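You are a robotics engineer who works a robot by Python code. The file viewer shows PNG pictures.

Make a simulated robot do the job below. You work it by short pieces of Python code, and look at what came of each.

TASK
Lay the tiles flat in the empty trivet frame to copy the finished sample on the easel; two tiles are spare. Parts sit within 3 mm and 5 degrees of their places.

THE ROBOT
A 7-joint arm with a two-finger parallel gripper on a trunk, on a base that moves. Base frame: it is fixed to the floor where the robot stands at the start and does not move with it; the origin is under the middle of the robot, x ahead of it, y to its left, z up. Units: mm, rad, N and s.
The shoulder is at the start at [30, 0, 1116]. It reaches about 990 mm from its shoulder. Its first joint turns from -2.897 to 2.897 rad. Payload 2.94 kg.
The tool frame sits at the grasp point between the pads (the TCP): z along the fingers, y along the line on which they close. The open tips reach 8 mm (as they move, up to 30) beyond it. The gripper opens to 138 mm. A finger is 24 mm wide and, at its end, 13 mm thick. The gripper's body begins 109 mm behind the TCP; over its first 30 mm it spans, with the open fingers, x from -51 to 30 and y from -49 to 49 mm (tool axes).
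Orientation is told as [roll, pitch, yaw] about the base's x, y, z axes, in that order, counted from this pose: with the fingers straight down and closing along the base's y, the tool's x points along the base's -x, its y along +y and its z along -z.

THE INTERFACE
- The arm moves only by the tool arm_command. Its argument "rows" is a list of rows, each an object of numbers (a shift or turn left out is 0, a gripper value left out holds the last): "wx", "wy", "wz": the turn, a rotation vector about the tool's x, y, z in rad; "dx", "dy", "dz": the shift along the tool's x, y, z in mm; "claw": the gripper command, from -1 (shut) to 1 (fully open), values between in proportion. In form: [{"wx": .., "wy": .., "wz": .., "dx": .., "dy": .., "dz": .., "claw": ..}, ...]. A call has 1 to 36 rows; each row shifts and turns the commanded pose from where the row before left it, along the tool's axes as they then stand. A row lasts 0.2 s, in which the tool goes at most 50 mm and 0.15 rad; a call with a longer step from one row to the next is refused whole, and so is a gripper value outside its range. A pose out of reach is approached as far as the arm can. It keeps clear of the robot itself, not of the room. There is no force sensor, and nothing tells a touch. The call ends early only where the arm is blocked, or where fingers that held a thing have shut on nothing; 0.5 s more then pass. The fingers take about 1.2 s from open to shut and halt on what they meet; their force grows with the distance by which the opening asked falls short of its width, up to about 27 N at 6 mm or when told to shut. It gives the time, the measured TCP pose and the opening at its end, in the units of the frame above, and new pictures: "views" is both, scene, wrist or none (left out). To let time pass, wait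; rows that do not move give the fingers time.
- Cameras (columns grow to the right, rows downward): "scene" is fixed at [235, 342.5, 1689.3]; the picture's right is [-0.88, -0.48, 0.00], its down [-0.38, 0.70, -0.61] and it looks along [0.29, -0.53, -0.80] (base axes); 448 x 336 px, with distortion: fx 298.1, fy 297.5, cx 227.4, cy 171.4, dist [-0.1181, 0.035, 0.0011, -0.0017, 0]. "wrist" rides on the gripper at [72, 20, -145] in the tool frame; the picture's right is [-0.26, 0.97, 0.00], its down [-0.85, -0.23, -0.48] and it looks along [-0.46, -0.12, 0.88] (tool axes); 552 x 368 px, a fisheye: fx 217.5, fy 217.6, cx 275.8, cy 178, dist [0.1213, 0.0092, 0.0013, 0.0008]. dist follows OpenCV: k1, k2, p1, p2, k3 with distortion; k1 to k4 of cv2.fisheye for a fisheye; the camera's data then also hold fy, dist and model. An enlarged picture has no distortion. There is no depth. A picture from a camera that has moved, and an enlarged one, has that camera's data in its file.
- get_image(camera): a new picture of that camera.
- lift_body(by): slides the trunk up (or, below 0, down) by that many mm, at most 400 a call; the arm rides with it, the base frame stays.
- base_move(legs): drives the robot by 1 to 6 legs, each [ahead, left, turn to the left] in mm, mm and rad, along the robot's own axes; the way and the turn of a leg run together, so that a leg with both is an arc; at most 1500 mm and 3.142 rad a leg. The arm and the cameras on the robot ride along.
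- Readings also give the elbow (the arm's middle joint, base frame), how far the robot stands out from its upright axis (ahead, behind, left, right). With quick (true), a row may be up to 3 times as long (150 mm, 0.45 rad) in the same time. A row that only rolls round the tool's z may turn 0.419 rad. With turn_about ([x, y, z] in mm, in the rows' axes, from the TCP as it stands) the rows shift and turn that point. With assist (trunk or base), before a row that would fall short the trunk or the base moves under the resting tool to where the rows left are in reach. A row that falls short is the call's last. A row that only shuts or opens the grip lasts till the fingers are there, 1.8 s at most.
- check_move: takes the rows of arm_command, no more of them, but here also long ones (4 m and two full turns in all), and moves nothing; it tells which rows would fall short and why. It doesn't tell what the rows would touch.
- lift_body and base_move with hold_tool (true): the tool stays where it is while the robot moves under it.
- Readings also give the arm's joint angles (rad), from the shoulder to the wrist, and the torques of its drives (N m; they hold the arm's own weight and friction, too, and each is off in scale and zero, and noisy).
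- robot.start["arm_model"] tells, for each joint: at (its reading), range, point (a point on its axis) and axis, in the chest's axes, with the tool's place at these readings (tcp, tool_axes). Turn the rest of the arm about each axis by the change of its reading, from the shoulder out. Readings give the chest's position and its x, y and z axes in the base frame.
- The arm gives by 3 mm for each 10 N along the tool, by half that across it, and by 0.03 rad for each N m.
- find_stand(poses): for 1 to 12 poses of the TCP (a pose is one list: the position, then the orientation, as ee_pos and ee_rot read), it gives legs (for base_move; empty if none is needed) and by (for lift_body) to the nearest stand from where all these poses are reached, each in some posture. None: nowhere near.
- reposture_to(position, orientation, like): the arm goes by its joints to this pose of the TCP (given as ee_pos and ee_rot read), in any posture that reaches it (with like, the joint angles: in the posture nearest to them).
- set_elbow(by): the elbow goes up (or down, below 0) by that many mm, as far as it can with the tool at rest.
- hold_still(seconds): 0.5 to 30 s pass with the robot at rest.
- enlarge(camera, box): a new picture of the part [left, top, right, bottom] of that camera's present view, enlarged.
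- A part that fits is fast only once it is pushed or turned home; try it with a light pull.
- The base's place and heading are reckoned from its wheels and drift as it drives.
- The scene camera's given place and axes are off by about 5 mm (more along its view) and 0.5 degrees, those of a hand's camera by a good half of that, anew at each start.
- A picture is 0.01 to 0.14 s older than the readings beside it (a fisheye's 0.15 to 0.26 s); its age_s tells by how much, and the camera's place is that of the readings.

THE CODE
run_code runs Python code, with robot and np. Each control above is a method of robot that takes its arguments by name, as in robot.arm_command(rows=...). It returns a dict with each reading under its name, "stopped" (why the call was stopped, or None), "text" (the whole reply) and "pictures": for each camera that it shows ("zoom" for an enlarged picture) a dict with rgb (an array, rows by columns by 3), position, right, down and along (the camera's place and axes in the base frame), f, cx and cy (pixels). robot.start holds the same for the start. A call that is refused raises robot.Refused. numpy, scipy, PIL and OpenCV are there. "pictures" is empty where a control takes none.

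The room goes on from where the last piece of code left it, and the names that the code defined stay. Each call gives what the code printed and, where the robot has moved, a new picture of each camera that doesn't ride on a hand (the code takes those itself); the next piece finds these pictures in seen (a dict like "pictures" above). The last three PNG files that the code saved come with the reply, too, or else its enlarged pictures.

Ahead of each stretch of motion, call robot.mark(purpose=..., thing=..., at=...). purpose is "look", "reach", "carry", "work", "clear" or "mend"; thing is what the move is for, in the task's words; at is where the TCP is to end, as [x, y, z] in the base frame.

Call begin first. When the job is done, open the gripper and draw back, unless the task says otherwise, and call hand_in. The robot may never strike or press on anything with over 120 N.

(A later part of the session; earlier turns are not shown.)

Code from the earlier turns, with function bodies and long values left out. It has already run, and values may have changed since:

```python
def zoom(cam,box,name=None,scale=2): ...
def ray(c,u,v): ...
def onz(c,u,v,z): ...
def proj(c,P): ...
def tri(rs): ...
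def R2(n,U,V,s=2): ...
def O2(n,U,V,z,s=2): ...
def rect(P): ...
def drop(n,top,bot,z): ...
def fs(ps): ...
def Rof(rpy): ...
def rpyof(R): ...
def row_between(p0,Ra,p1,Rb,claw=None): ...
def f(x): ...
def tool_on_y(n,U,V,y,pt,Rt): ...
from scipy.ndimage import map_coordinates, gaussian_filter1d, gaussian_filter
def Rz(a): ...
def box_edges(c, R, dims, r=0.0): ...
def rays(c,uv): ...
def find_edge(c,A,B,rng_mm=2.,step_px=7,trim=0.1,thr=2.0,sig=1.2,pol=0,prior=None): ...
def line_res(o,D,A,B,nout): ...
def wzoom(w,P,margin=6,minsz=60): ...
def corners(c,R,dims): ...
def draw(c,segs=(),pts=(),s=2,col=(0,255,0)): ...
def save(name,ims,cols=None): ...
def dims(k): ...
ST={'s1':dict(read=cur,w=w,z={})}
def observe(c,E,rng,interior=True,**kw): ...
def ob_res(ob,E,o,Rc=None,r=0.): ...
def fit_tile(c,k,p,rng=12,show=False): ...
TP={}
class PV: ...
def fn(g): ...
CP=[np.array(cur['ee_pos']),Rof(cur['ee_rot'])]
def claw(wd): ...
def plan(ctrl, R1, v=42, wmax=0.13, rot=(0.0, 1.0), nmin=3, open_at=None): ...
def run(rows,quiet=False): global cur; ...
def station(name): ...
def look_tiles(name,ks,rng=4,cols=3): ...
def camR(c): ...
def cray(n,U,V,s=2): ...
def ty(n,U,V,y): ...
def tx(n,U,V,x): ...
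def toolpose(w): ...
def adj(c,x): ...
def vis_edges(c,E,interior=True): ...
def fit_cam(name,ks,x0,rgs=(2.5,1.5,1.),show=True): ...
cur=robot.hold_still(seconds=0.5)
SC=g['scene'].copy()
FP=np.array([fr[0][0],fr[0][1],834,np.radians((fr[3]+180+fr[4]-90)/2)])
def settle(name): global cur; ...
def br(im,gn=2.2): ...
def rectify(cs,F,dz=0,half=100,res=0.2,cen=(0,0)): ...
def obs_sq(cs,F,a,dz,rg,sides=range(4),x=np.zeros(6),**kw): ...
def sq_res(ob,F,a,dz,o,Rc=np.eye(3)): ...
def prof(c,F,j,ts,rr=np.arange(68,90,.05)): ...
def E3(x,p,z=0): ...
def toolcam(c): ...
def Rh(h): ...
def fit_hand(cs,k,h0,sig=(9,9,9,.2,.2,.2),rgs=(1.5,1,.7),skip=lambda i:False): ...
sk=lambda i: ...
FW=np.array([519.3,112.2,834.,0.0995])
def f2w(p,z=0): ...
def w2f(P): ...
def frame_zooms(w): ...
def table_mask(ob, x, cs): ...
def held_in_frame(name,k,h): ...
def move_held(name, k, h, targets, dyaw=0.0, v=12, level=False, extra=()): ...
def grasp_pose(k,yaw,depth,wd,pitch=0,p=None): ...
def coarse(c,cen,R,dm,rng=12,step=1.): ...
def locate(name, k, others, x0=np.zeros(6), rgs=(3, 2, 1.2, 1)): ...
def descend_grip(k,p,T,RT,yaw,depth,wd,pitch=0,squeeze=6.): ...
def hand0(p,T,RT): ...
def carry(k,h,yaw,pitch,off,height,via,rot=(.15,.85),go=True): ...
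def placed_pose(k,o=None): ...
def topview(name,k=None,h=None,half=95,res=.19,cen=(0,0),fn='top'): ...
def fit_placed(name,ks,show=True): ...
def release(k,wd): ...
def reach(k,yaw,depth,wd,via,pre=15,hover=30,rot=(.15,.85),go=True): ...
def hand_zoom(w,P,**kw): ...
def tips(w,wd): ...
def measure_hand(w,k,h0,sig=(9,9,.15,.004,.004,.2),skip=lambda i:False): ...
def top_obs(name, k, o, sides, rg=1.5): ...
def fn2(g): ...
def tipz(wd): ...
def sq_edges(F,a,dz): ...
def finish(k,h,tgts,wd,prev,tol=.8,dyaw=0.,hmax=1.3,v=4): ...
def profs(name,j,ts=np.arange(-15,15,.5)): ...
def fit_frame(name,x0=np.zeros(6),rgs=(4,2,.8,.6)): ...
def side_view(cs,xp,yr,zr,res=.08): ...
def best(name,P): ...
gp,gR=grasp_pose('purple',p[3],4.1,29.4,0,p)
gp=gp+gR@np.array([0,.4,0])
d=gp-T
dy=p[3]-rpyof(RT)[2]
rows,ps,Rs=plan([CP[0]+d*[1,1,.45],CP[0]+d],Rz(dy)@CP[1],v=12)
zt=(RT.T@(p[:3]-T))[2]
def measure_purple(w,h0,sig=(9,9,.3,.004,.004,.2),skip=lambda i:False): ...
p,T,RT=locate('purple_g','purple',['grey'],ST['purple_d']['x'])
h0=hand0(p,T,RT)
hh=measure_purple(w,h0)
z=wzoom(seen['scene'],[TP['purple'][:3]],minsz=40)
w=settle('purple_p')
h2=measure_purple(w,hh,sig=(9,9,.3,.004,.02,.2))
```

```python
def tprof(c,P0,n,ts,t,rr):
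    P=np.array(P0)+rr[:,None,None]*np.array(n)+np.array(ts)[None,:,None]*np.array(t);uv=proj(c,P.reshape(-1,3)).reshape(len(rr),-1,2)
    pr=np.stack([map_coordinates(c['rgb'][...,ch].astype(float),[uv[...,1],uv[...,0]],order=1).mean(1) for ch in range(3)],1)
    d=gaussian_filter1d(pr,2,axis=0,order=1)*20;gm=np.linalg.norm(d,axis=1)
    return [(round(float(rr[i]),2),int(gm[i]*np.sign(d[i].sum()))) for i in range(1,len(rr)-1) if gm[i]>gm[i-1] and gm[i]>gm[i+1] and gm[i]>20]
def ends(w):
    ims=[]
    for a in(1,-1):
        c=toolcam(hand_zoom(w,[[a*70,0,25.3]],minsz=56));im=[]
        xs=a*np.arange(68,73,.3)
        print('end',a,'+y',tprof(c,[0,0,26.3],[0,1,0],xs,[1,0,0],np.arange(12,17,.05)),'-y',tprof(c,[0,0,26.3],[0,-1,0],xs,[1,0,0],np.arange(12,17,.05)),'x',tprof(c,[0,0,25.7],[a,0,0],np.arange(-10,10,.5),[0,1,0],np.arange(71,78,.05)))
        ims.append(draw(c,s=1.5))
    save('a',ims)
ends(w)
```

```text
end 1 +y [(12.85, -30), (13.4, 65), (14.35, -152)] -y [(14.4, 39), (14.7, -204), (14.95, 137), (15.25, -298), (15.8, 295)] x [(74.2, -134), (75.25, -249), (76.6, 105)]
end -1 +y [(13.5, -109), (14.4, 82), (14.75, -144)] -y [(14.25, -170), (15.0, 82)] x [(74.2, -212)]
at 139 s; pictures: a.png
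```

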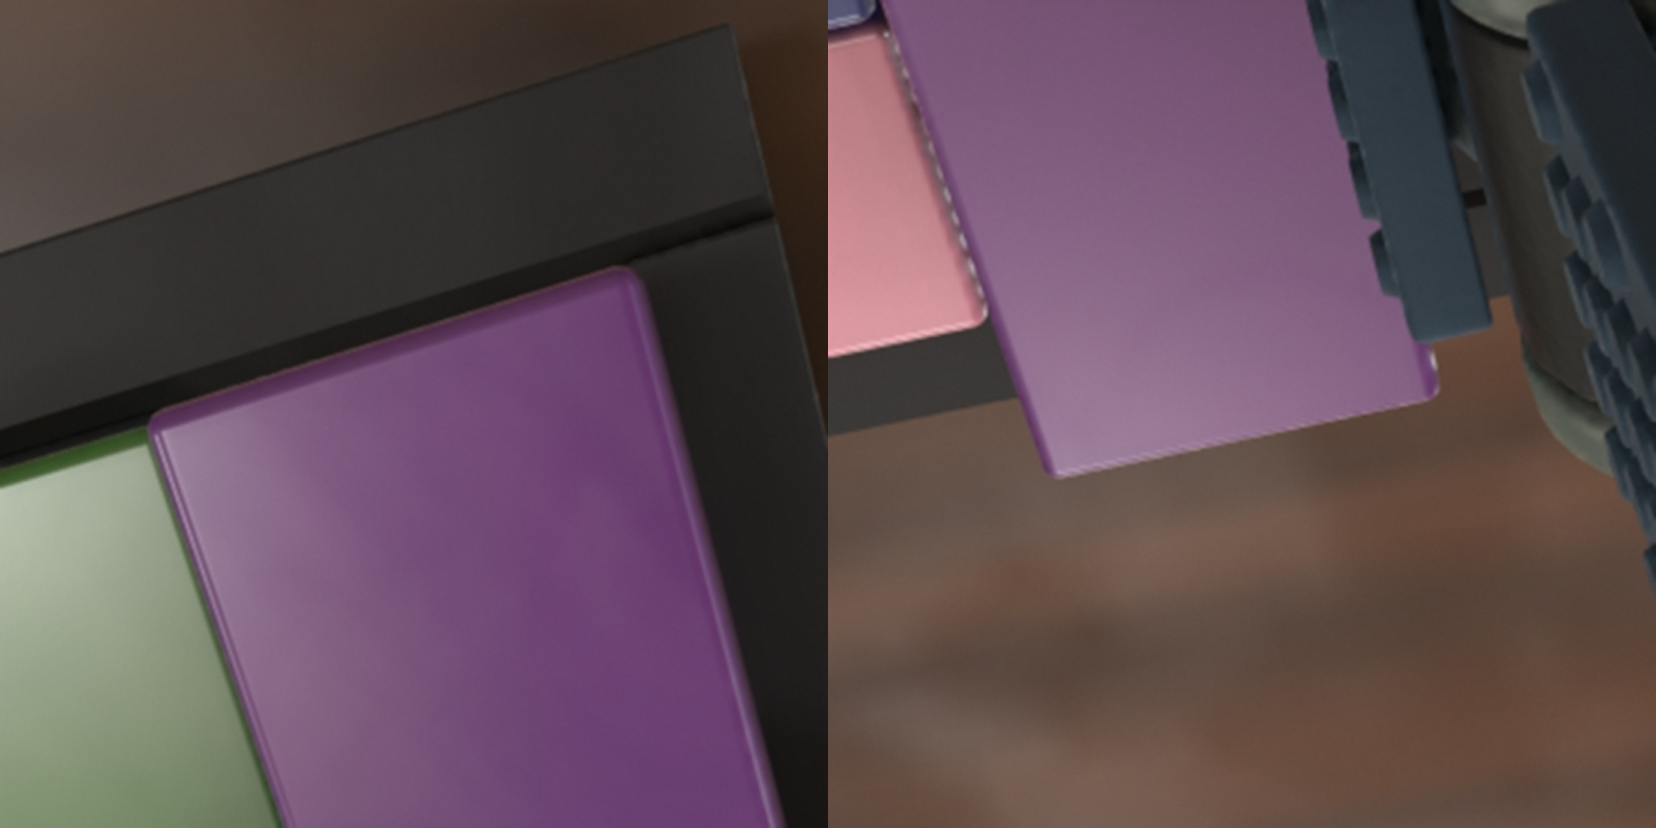

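```python
hh=np.array([.53,-.44,25.3,0,0,np.radians(-.13)])
move_held('purple_p','purple',hh,[(0,3,9),(0,.9,8.3)],v=7,dyaw=.15)
w=settle('purple_q');fit_frame('purple_q',ST['purple_p']['x']);held_in_frame('purple_q','purple',hh);topview('purple_q');ends(w)
```

```text
held purple off goal [0.19  3.056] yaw 0.31 above floor 18.87 normal [0.004 0.003]
stopped None | t 140.0 pos [513.8, 173.5, 876.1] rot [0.0, -0.001, 0.103] w 29.8 | err [-1.757  1.138 -0.371] [ 0.    -0.001  0.003]
  q [-0.955, 0.801, -0.239, 1.477, 0.223, 0.89, 0.651] tau [-0.44, -20.64, -2.01, -5.38, -0.09, 0.05, 0.05] chest [131.4, -279.2, 1116.8] elbow [303.2, -31.0, 1343.3]
settled [513.8, 173.4, 876.1] [0.0, -0.001, 0.103] 29.8
cam in tool [  74.239   19.552 -144.974]
frame fit [ 0.776  1.499 -0.059] [-4.094  1.883 -1.261] res 0.013 n [72, 55, 173, 186]
held purple off goal [-0.454  1.145] yaw 0.30 above floor 9.31 normal [0.004 0.002]
end 1 +y [(12.85, -32), (13.4, 66), (14.4, -216), (15.35, 102)] -y [(14.4, 37), (14.7, -218), (14.95, 142), (15.25, -327), (16.0, 373)] x [(74.2, -143), (74.7, -51), (75.25, -287), (76.25, 124)]
end -1 +y [(13.5, -102), (14.35, 89), (14.75, -210)] -y [(14.25, -164), (14.95, -108)] x [(74.2, -188)]
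at 141 s; pictures: scene, top.png, a.png
```

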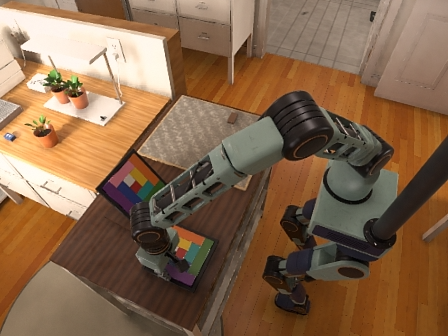

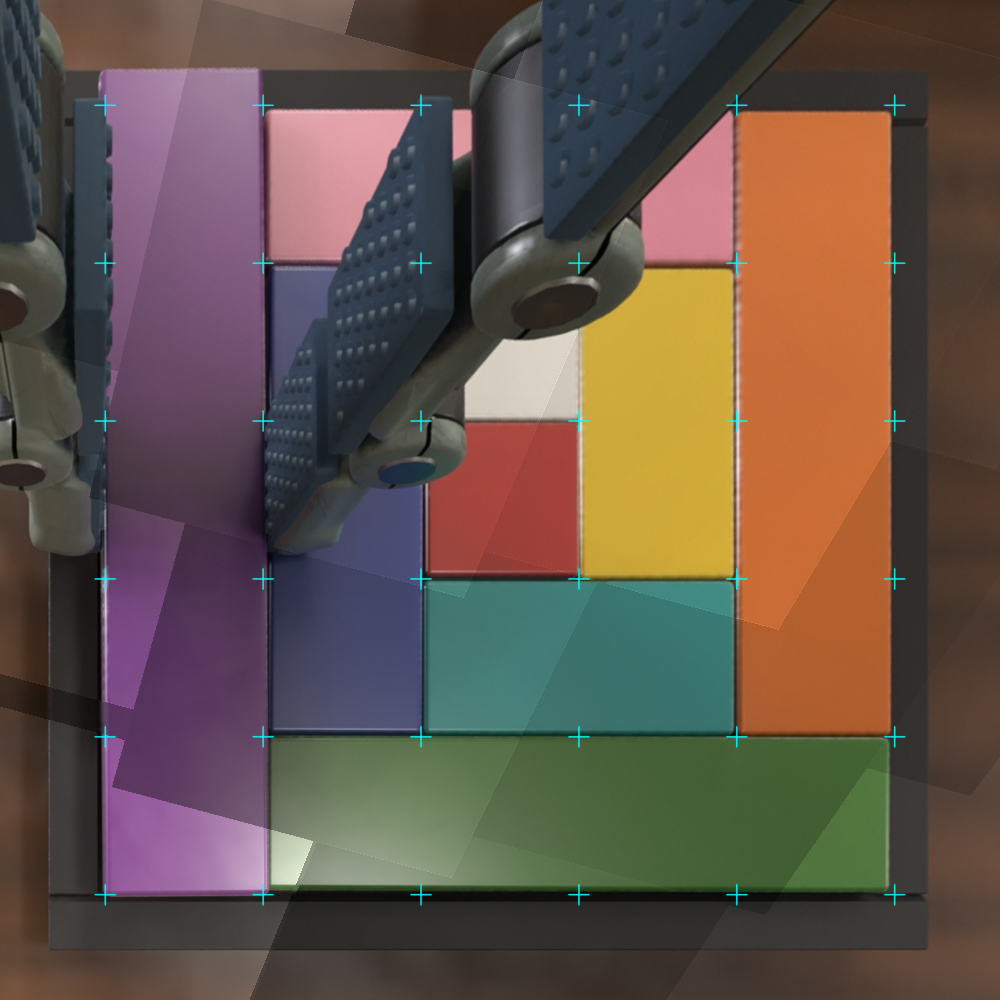

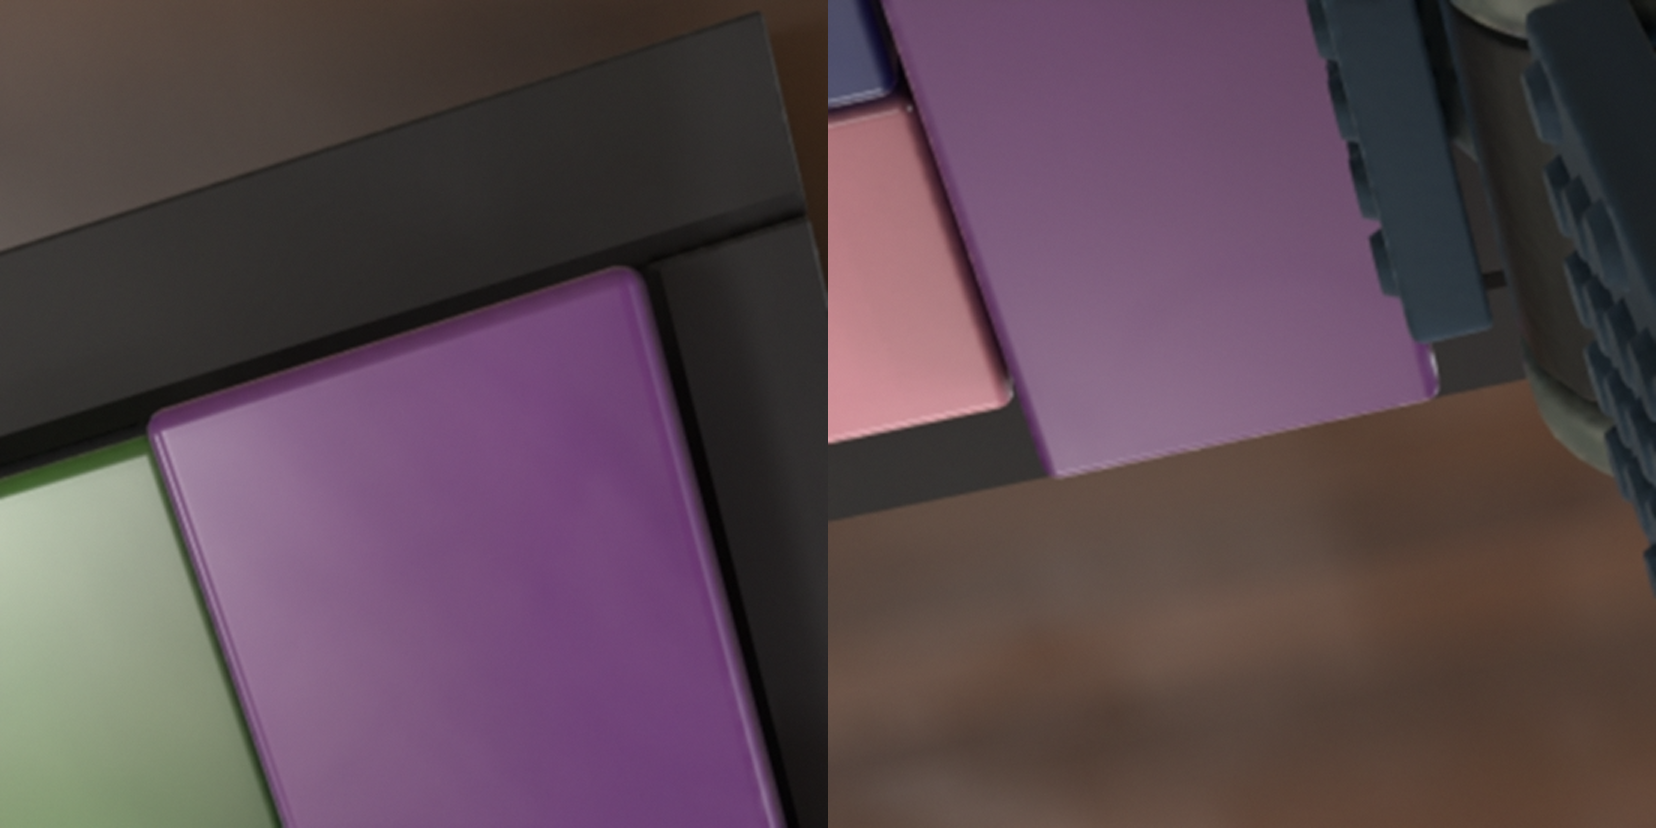

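```python
move_held('purple_q','purple',hh,[(-.2,0,7.2)],v=4,dyaw=.1)
w=settle('purple_q2');fit_frame('purple_q2',ST['purple_q']['x']);held_in_frame('purple_q2','purple',hh);topview('purple_q2');ends(w)
```

```text
held purple off goal [-0.454  1.145] yaw 0.30 above floor 9.31 normal [0.004 0.002]
stopped None | t 141.3 pos [515.4, 171.0, 874.4] rot [0.001, -0.001, 0.095] w 29.8 | err [-0.526 -0.247  0.042] [ 0.001 -0.001 -0.002]
  q [-0.951, 0.805, -0.241, 1.478, 0.225, 0.885, 0.653] tau [-0.29, -21.7, -1.8, -5.47, -0.01, 0.05, -0.06] chest [131.4, -279.2, 1116.8] elbow [308.0, -33.4, 1342.1]
settled [515.3, 171.0, 874.7] [0.001, -0.001, 0.095] 29.8
cam in tool [  72.843   21.666 -145.151]
frame fit [-0.11   0.197 -1.118] [-2.173  2.485 -3.504] res 0.014 n [73, 84, 175, 189]
held purple off goal [ 1.172 -0.622] yaw -0.21 above floor 7.05 normal [0.004 0.002]
end 1 +y [(12.85, -28), (13.4, 64), (14.05, -140), (14.4, -217), (15.05, 24), (16.4, 100)] -y [(14.4, 32), (14.7, -202), (14.95, 133), (15.2, -253), (15.5, 275)] x [(74.2, -130), (74.75, -46), (75.25, -197), (76.05, -42), (77.75, 113)]
end -1 +y [(13.5, -106), (14.35, 98), (14.75, -228)] -y [(14.25, -165), (14.95, -106)] x [(74.15, -214), (74.55, 31)]
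at 142 s; pictures: scene, top.png, a.png
```

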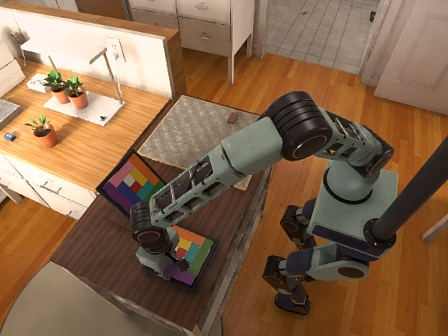

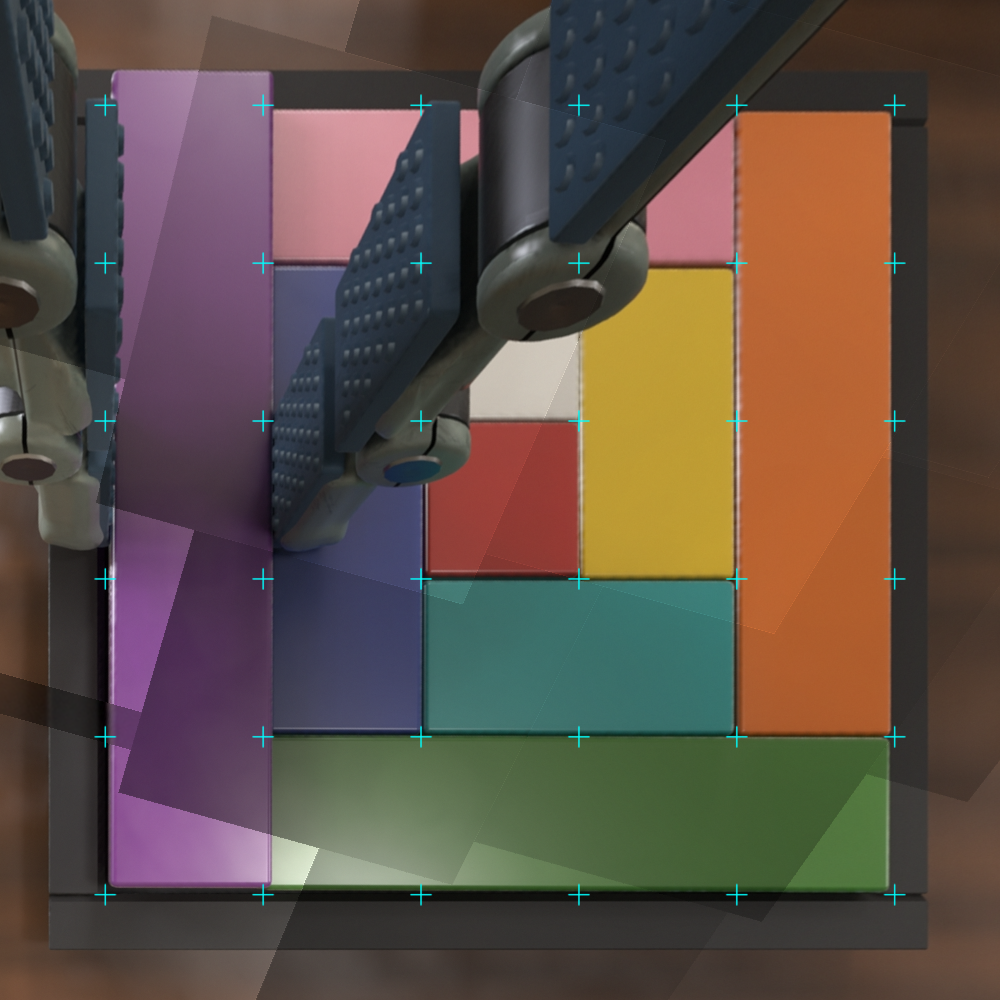

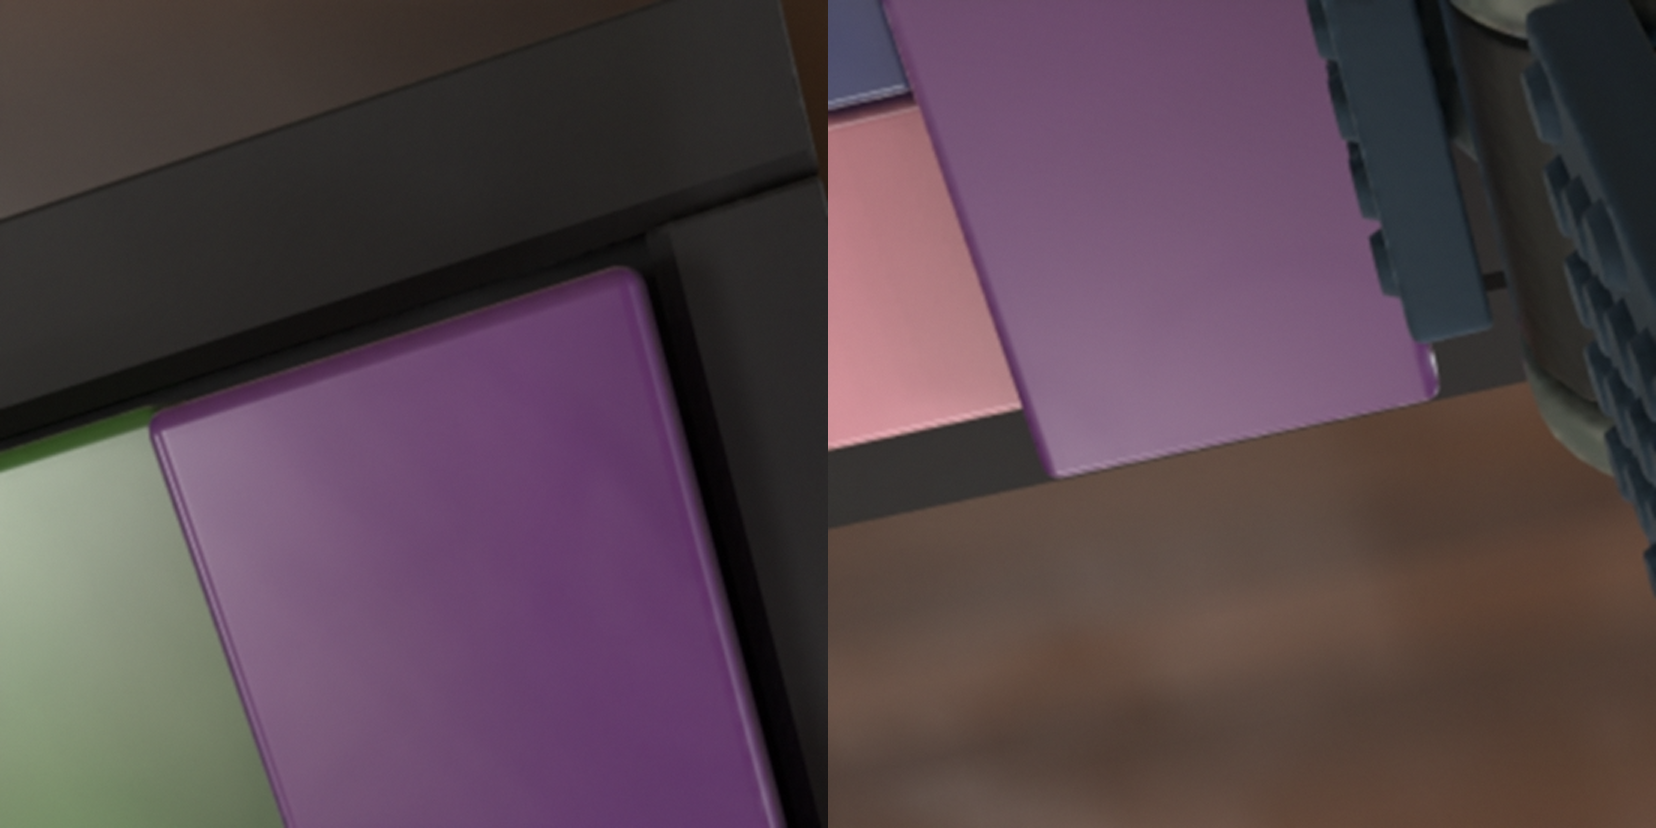

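```python
move_held('purple_q2','purple',hh,[(.87,-.55,6.1)],v=4,dyaw=-.21)
w=settle('purple_q3');fit_frame('purple_q3',ST['purple_q2']['x']);held_in_frame('purple_q3','purple',hh);ends(w)
```

```text
held purple off goal [ 1.172 -0.622] yaw -0.21 above floor 7.05 normal [0.004 0.002]
stopped None | t 142.3 pos [513.1, 171.3, 872.4] rot [0.001, -0.001, 0.095] w 29.8 | err [-2.518  0.012 -1.007] [ 0.001 -0.001 -0.002]
  q [-0.953, 0.803, -0.241, 1.484, 0.225, 0.881, 0.653] tau [-0.88, -21.5, -2.01, -5.45, -0.11, 0.13, 0.04] chest [131.3, -279.2, 1116.8] elbow [305.8, -33.2, 1343.7]
settled [513.0, 171.3, 872.1] [-0.001, -0.001, 0.095] 29.8
cam in tool [  70.603   19.553 -147.19 ]
frame fit [-1.151  1.134 -0.909] [-2.697  1.728  0.005] res 0.016 n [79, 86, 173, 187]
held purple off goal [ 0.206 -0.922] yaw -0.21 above floor 6.67 normal [0.004 0.002]
end 1 +y [(12.85, -29), (13.4, 66), (14.05, -148), (14.4, -226), (15.3, 31), (16.65, 104)] -y [(14.4, 34), (14.7, -213), (14.95, 139), (15.2, -266), (15.5, 289)] x [(74.2, -135), (74.7, -50), (75.25, -293), (76.85, 119)]
end -1 +y [(13.5, -110), (14.35, 100), (14.75, -235)] -y [(14.25, -171), (15.0, 63)] x [(74.2, -287), (75.45, 110)]
at 143 s; pictures: scene, a.png
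```

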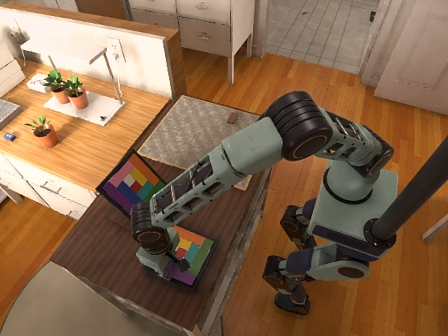

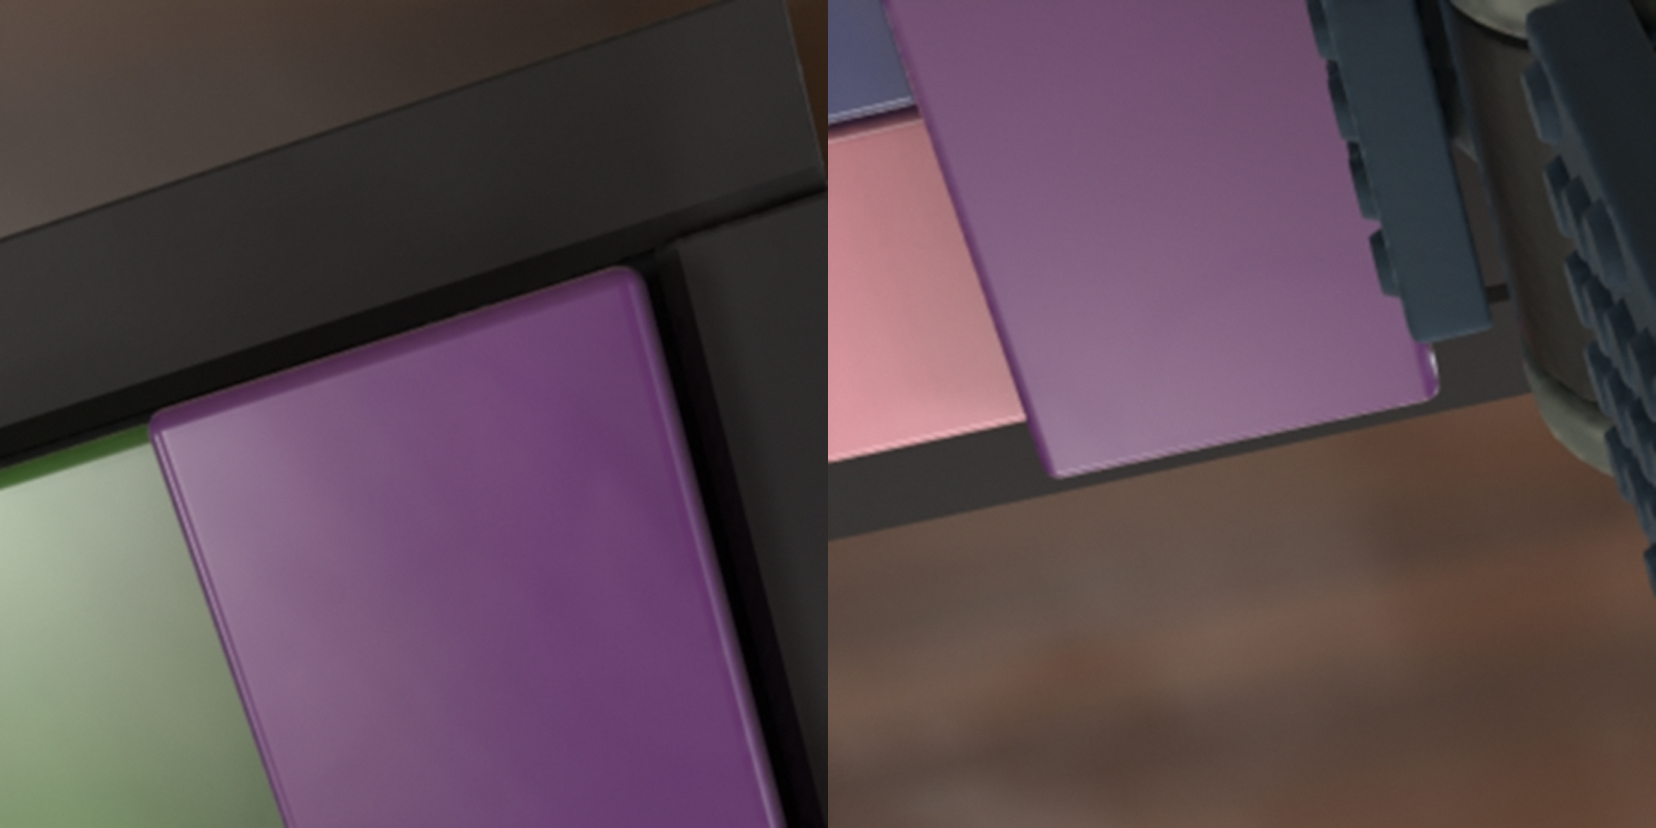

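```python
release('purple',44);w=settle('purple_s');fit_frame('purple_s',ST['purple_q3']['x']);topview('purple_s')
z=wzoom(seen['scene'],[f2w((0,30),5)],minsz=60);save('s',br(draw(z),1.2))
```

```text
stopped None | t 143.4 pos [513.1, 171.4, 872.1] rot [0.001, -0.001, 0.095] w 44.0 | err [-2.518  0.112 -1.307] [ 0.001 -0.001 -0.002]
  q [-0.953, 0.803, -0.241, 1.482, 0.225, 0.883, 0.654] tau [-0.15, -20.7, -1.96, -5.45, -0.06, 0.11, -0.02] chest [131.3, -279.3, 1116.8] elbow [306.9, -33.4, 1338.2]
settled [513.1, 171.3, 872.1] [0.001, -0.001, 0.095] 44.0
cam in tool [  70.703   19.857 -147.151]
frame fit [-1.108  1.329 -1.339] [-3.465  1.686  0.228] res 0.017 n [101, 84, 174, 187]
at 144 s; pictures: scene, top.png, s.png
```

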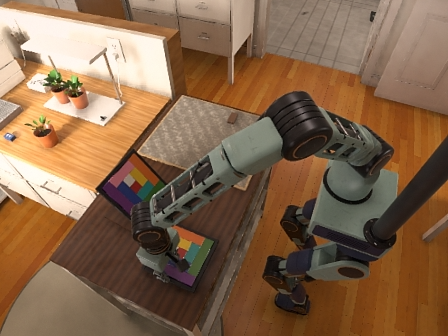

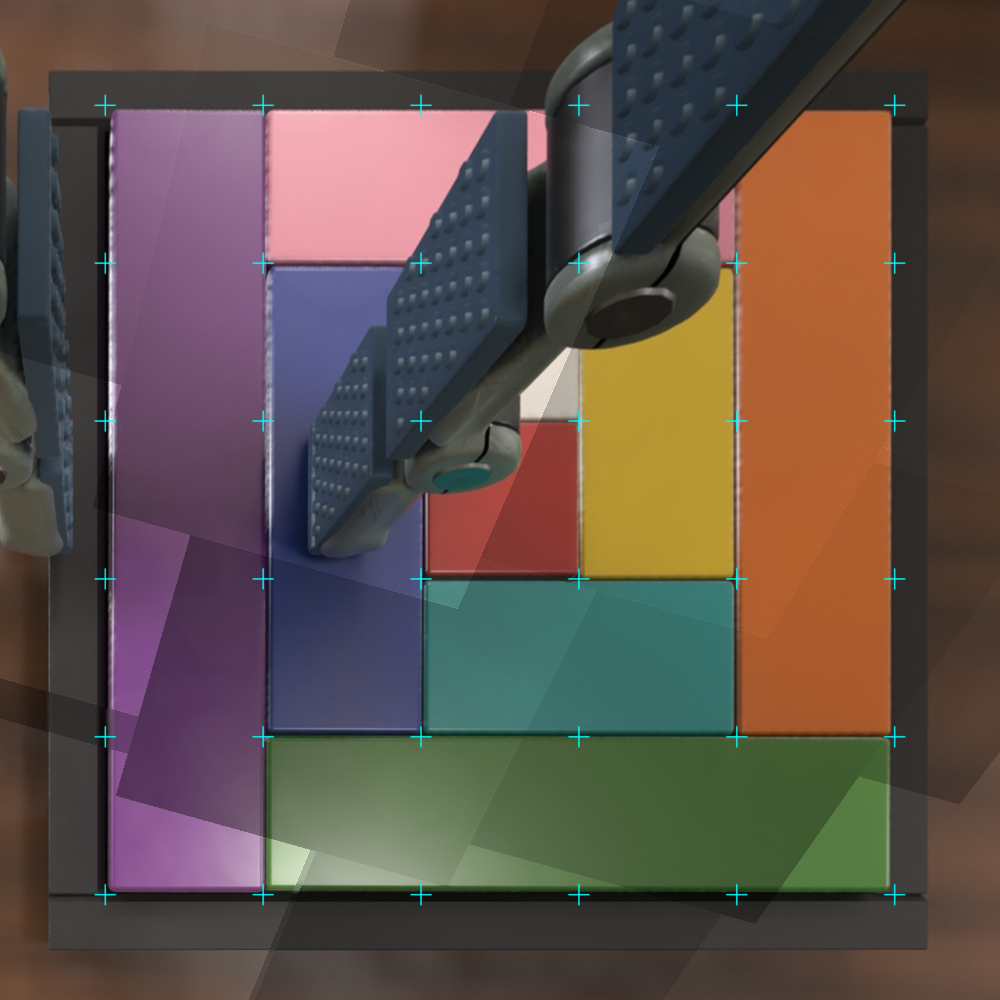

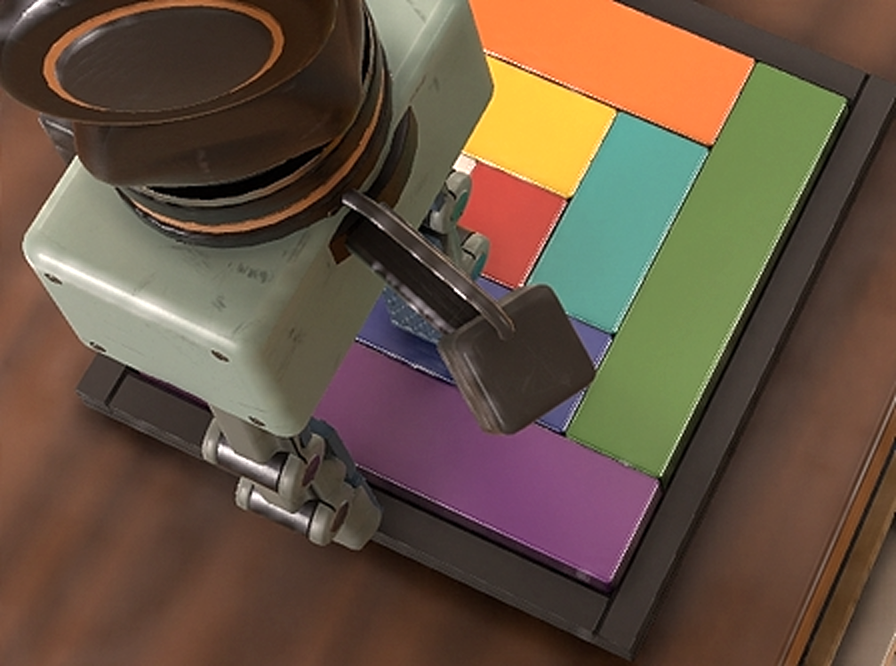

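```python
e=np.array([470,-110,1010.])
rows,ps,Rs=plan([CP[0]+[0,0,110],e],CP[1],v=45,open_at=(35,138))
print(robot.check_move(rows=rows)['text'])
robot.mark(purpose='clear',thing='purple tile',at=[float(x) for x in e]);run(rows)
w=settle('end');fit_frame('end');a=topview('end',fn='top')
sc=robot.get_image(camera='scene')['pictures']['scene']
z=zoom('scene',[140,218,222,296]);b=rectify([adj(z,SC)],FP,dz=5.1,half=95,res=.19);save('top',[a,b])
save('s',draw(z));z=zoom('scene',[85,88,295,300]);save('all',draw(z))
print(cur['width'])
```

```text
every row is in reach
stopped None | t 146.5 pos [468.3, -109.0, 1010.4] rot [0.001, -0.002, 0.097] w 137.6 | err [-1.7  1.   0.4] [ 0.001 -0.002  0.   ]
  q [-0.801, 0.059, -0.428, 2.19, 0.033, 0.895, 0.368] tau [-0.7, -8.5, -0.22, -5.92, -0.12, 0.15, 0.05] chest [131.3, -279.3, 1117.1] elbow [206.2, -244.2, 1473.2]
settled [468.4, -108.5, 1010.4] [-0.001, -0.001, 0.097] 137.6
cam in tool [  72.965   19.83  -144.493]
frame fit [ 0.599  1.202 -1.164] [-2.31   1.489 -0.815] res 0.04 n [63, 179, 208, 109]
137.6
at 147 s; pictures: scene, top.png, s.png, all.png
```

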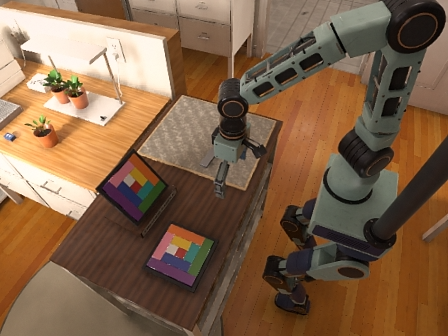

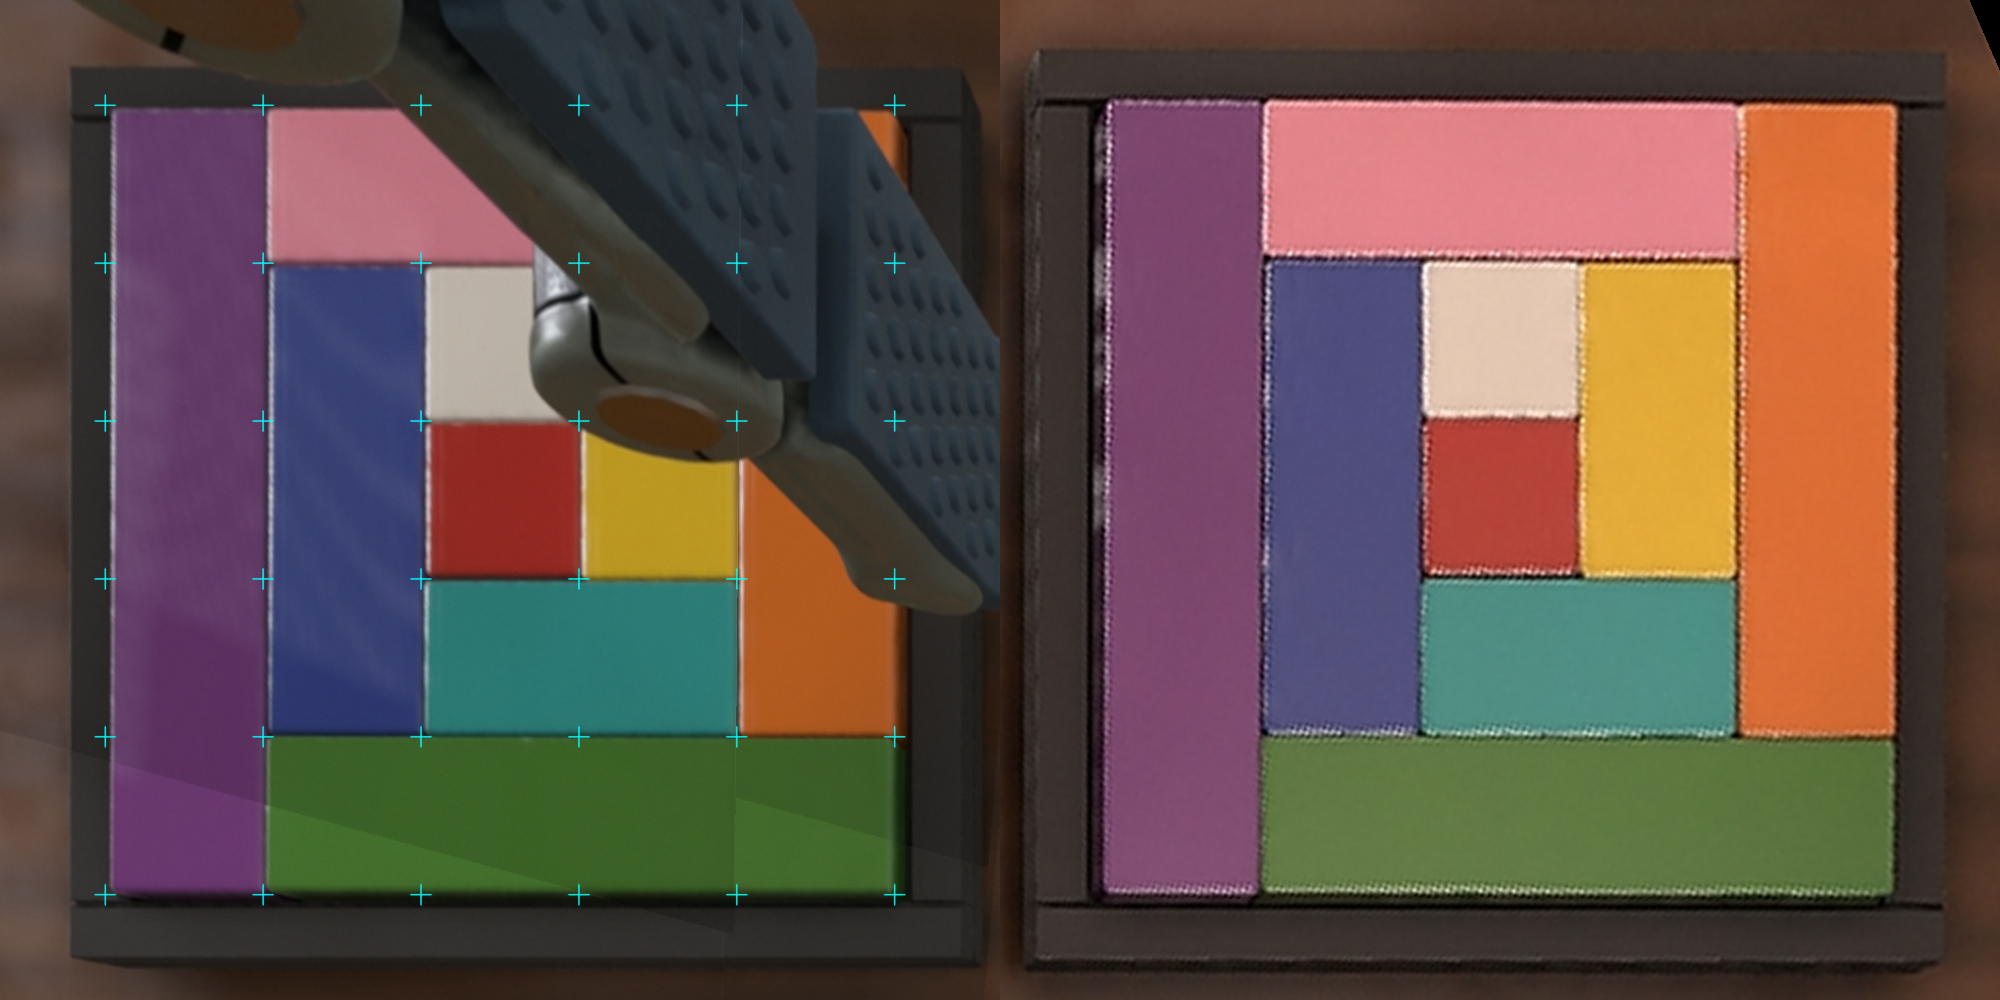

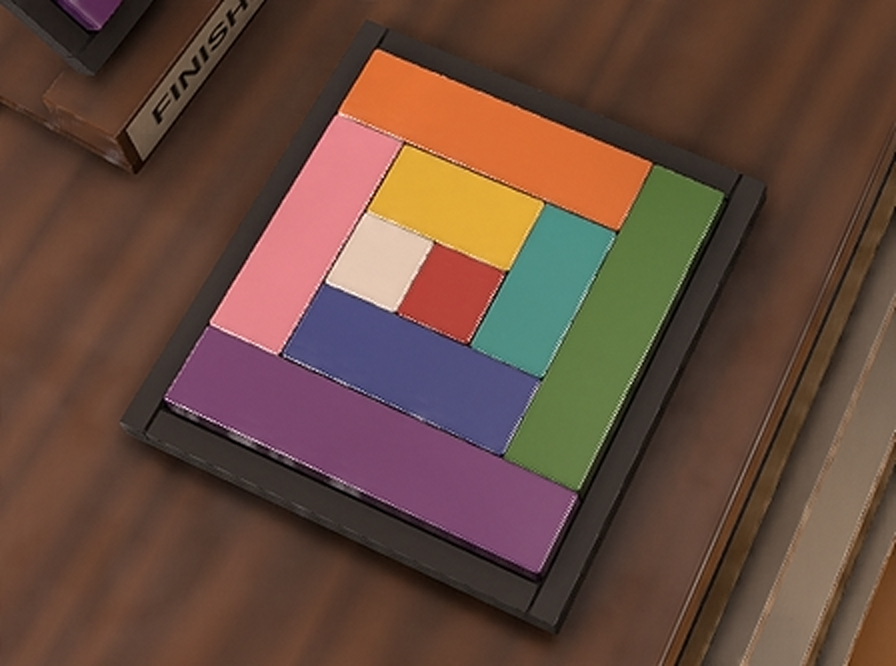

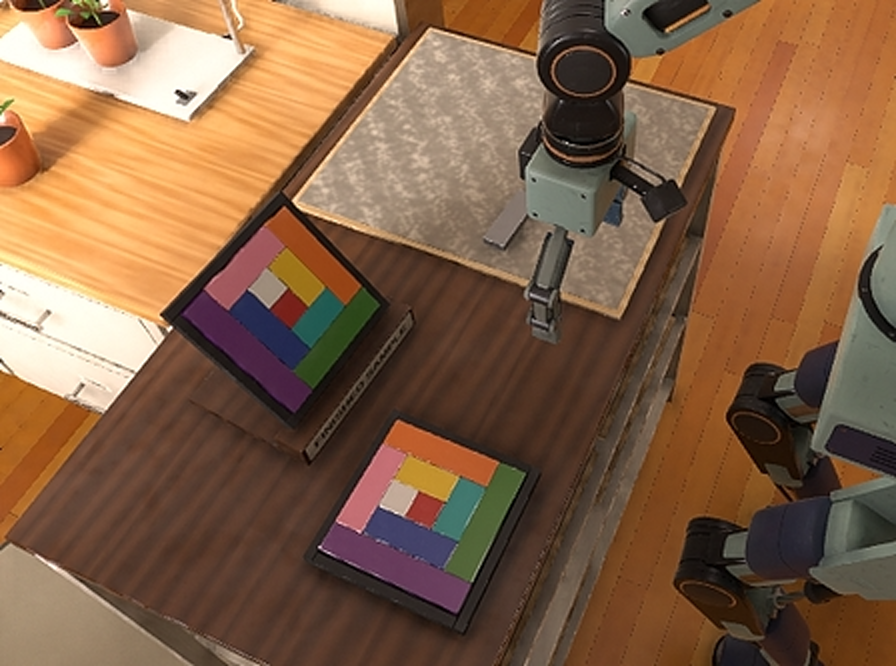

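Request:
hand_in()

```text
Handed in.
```

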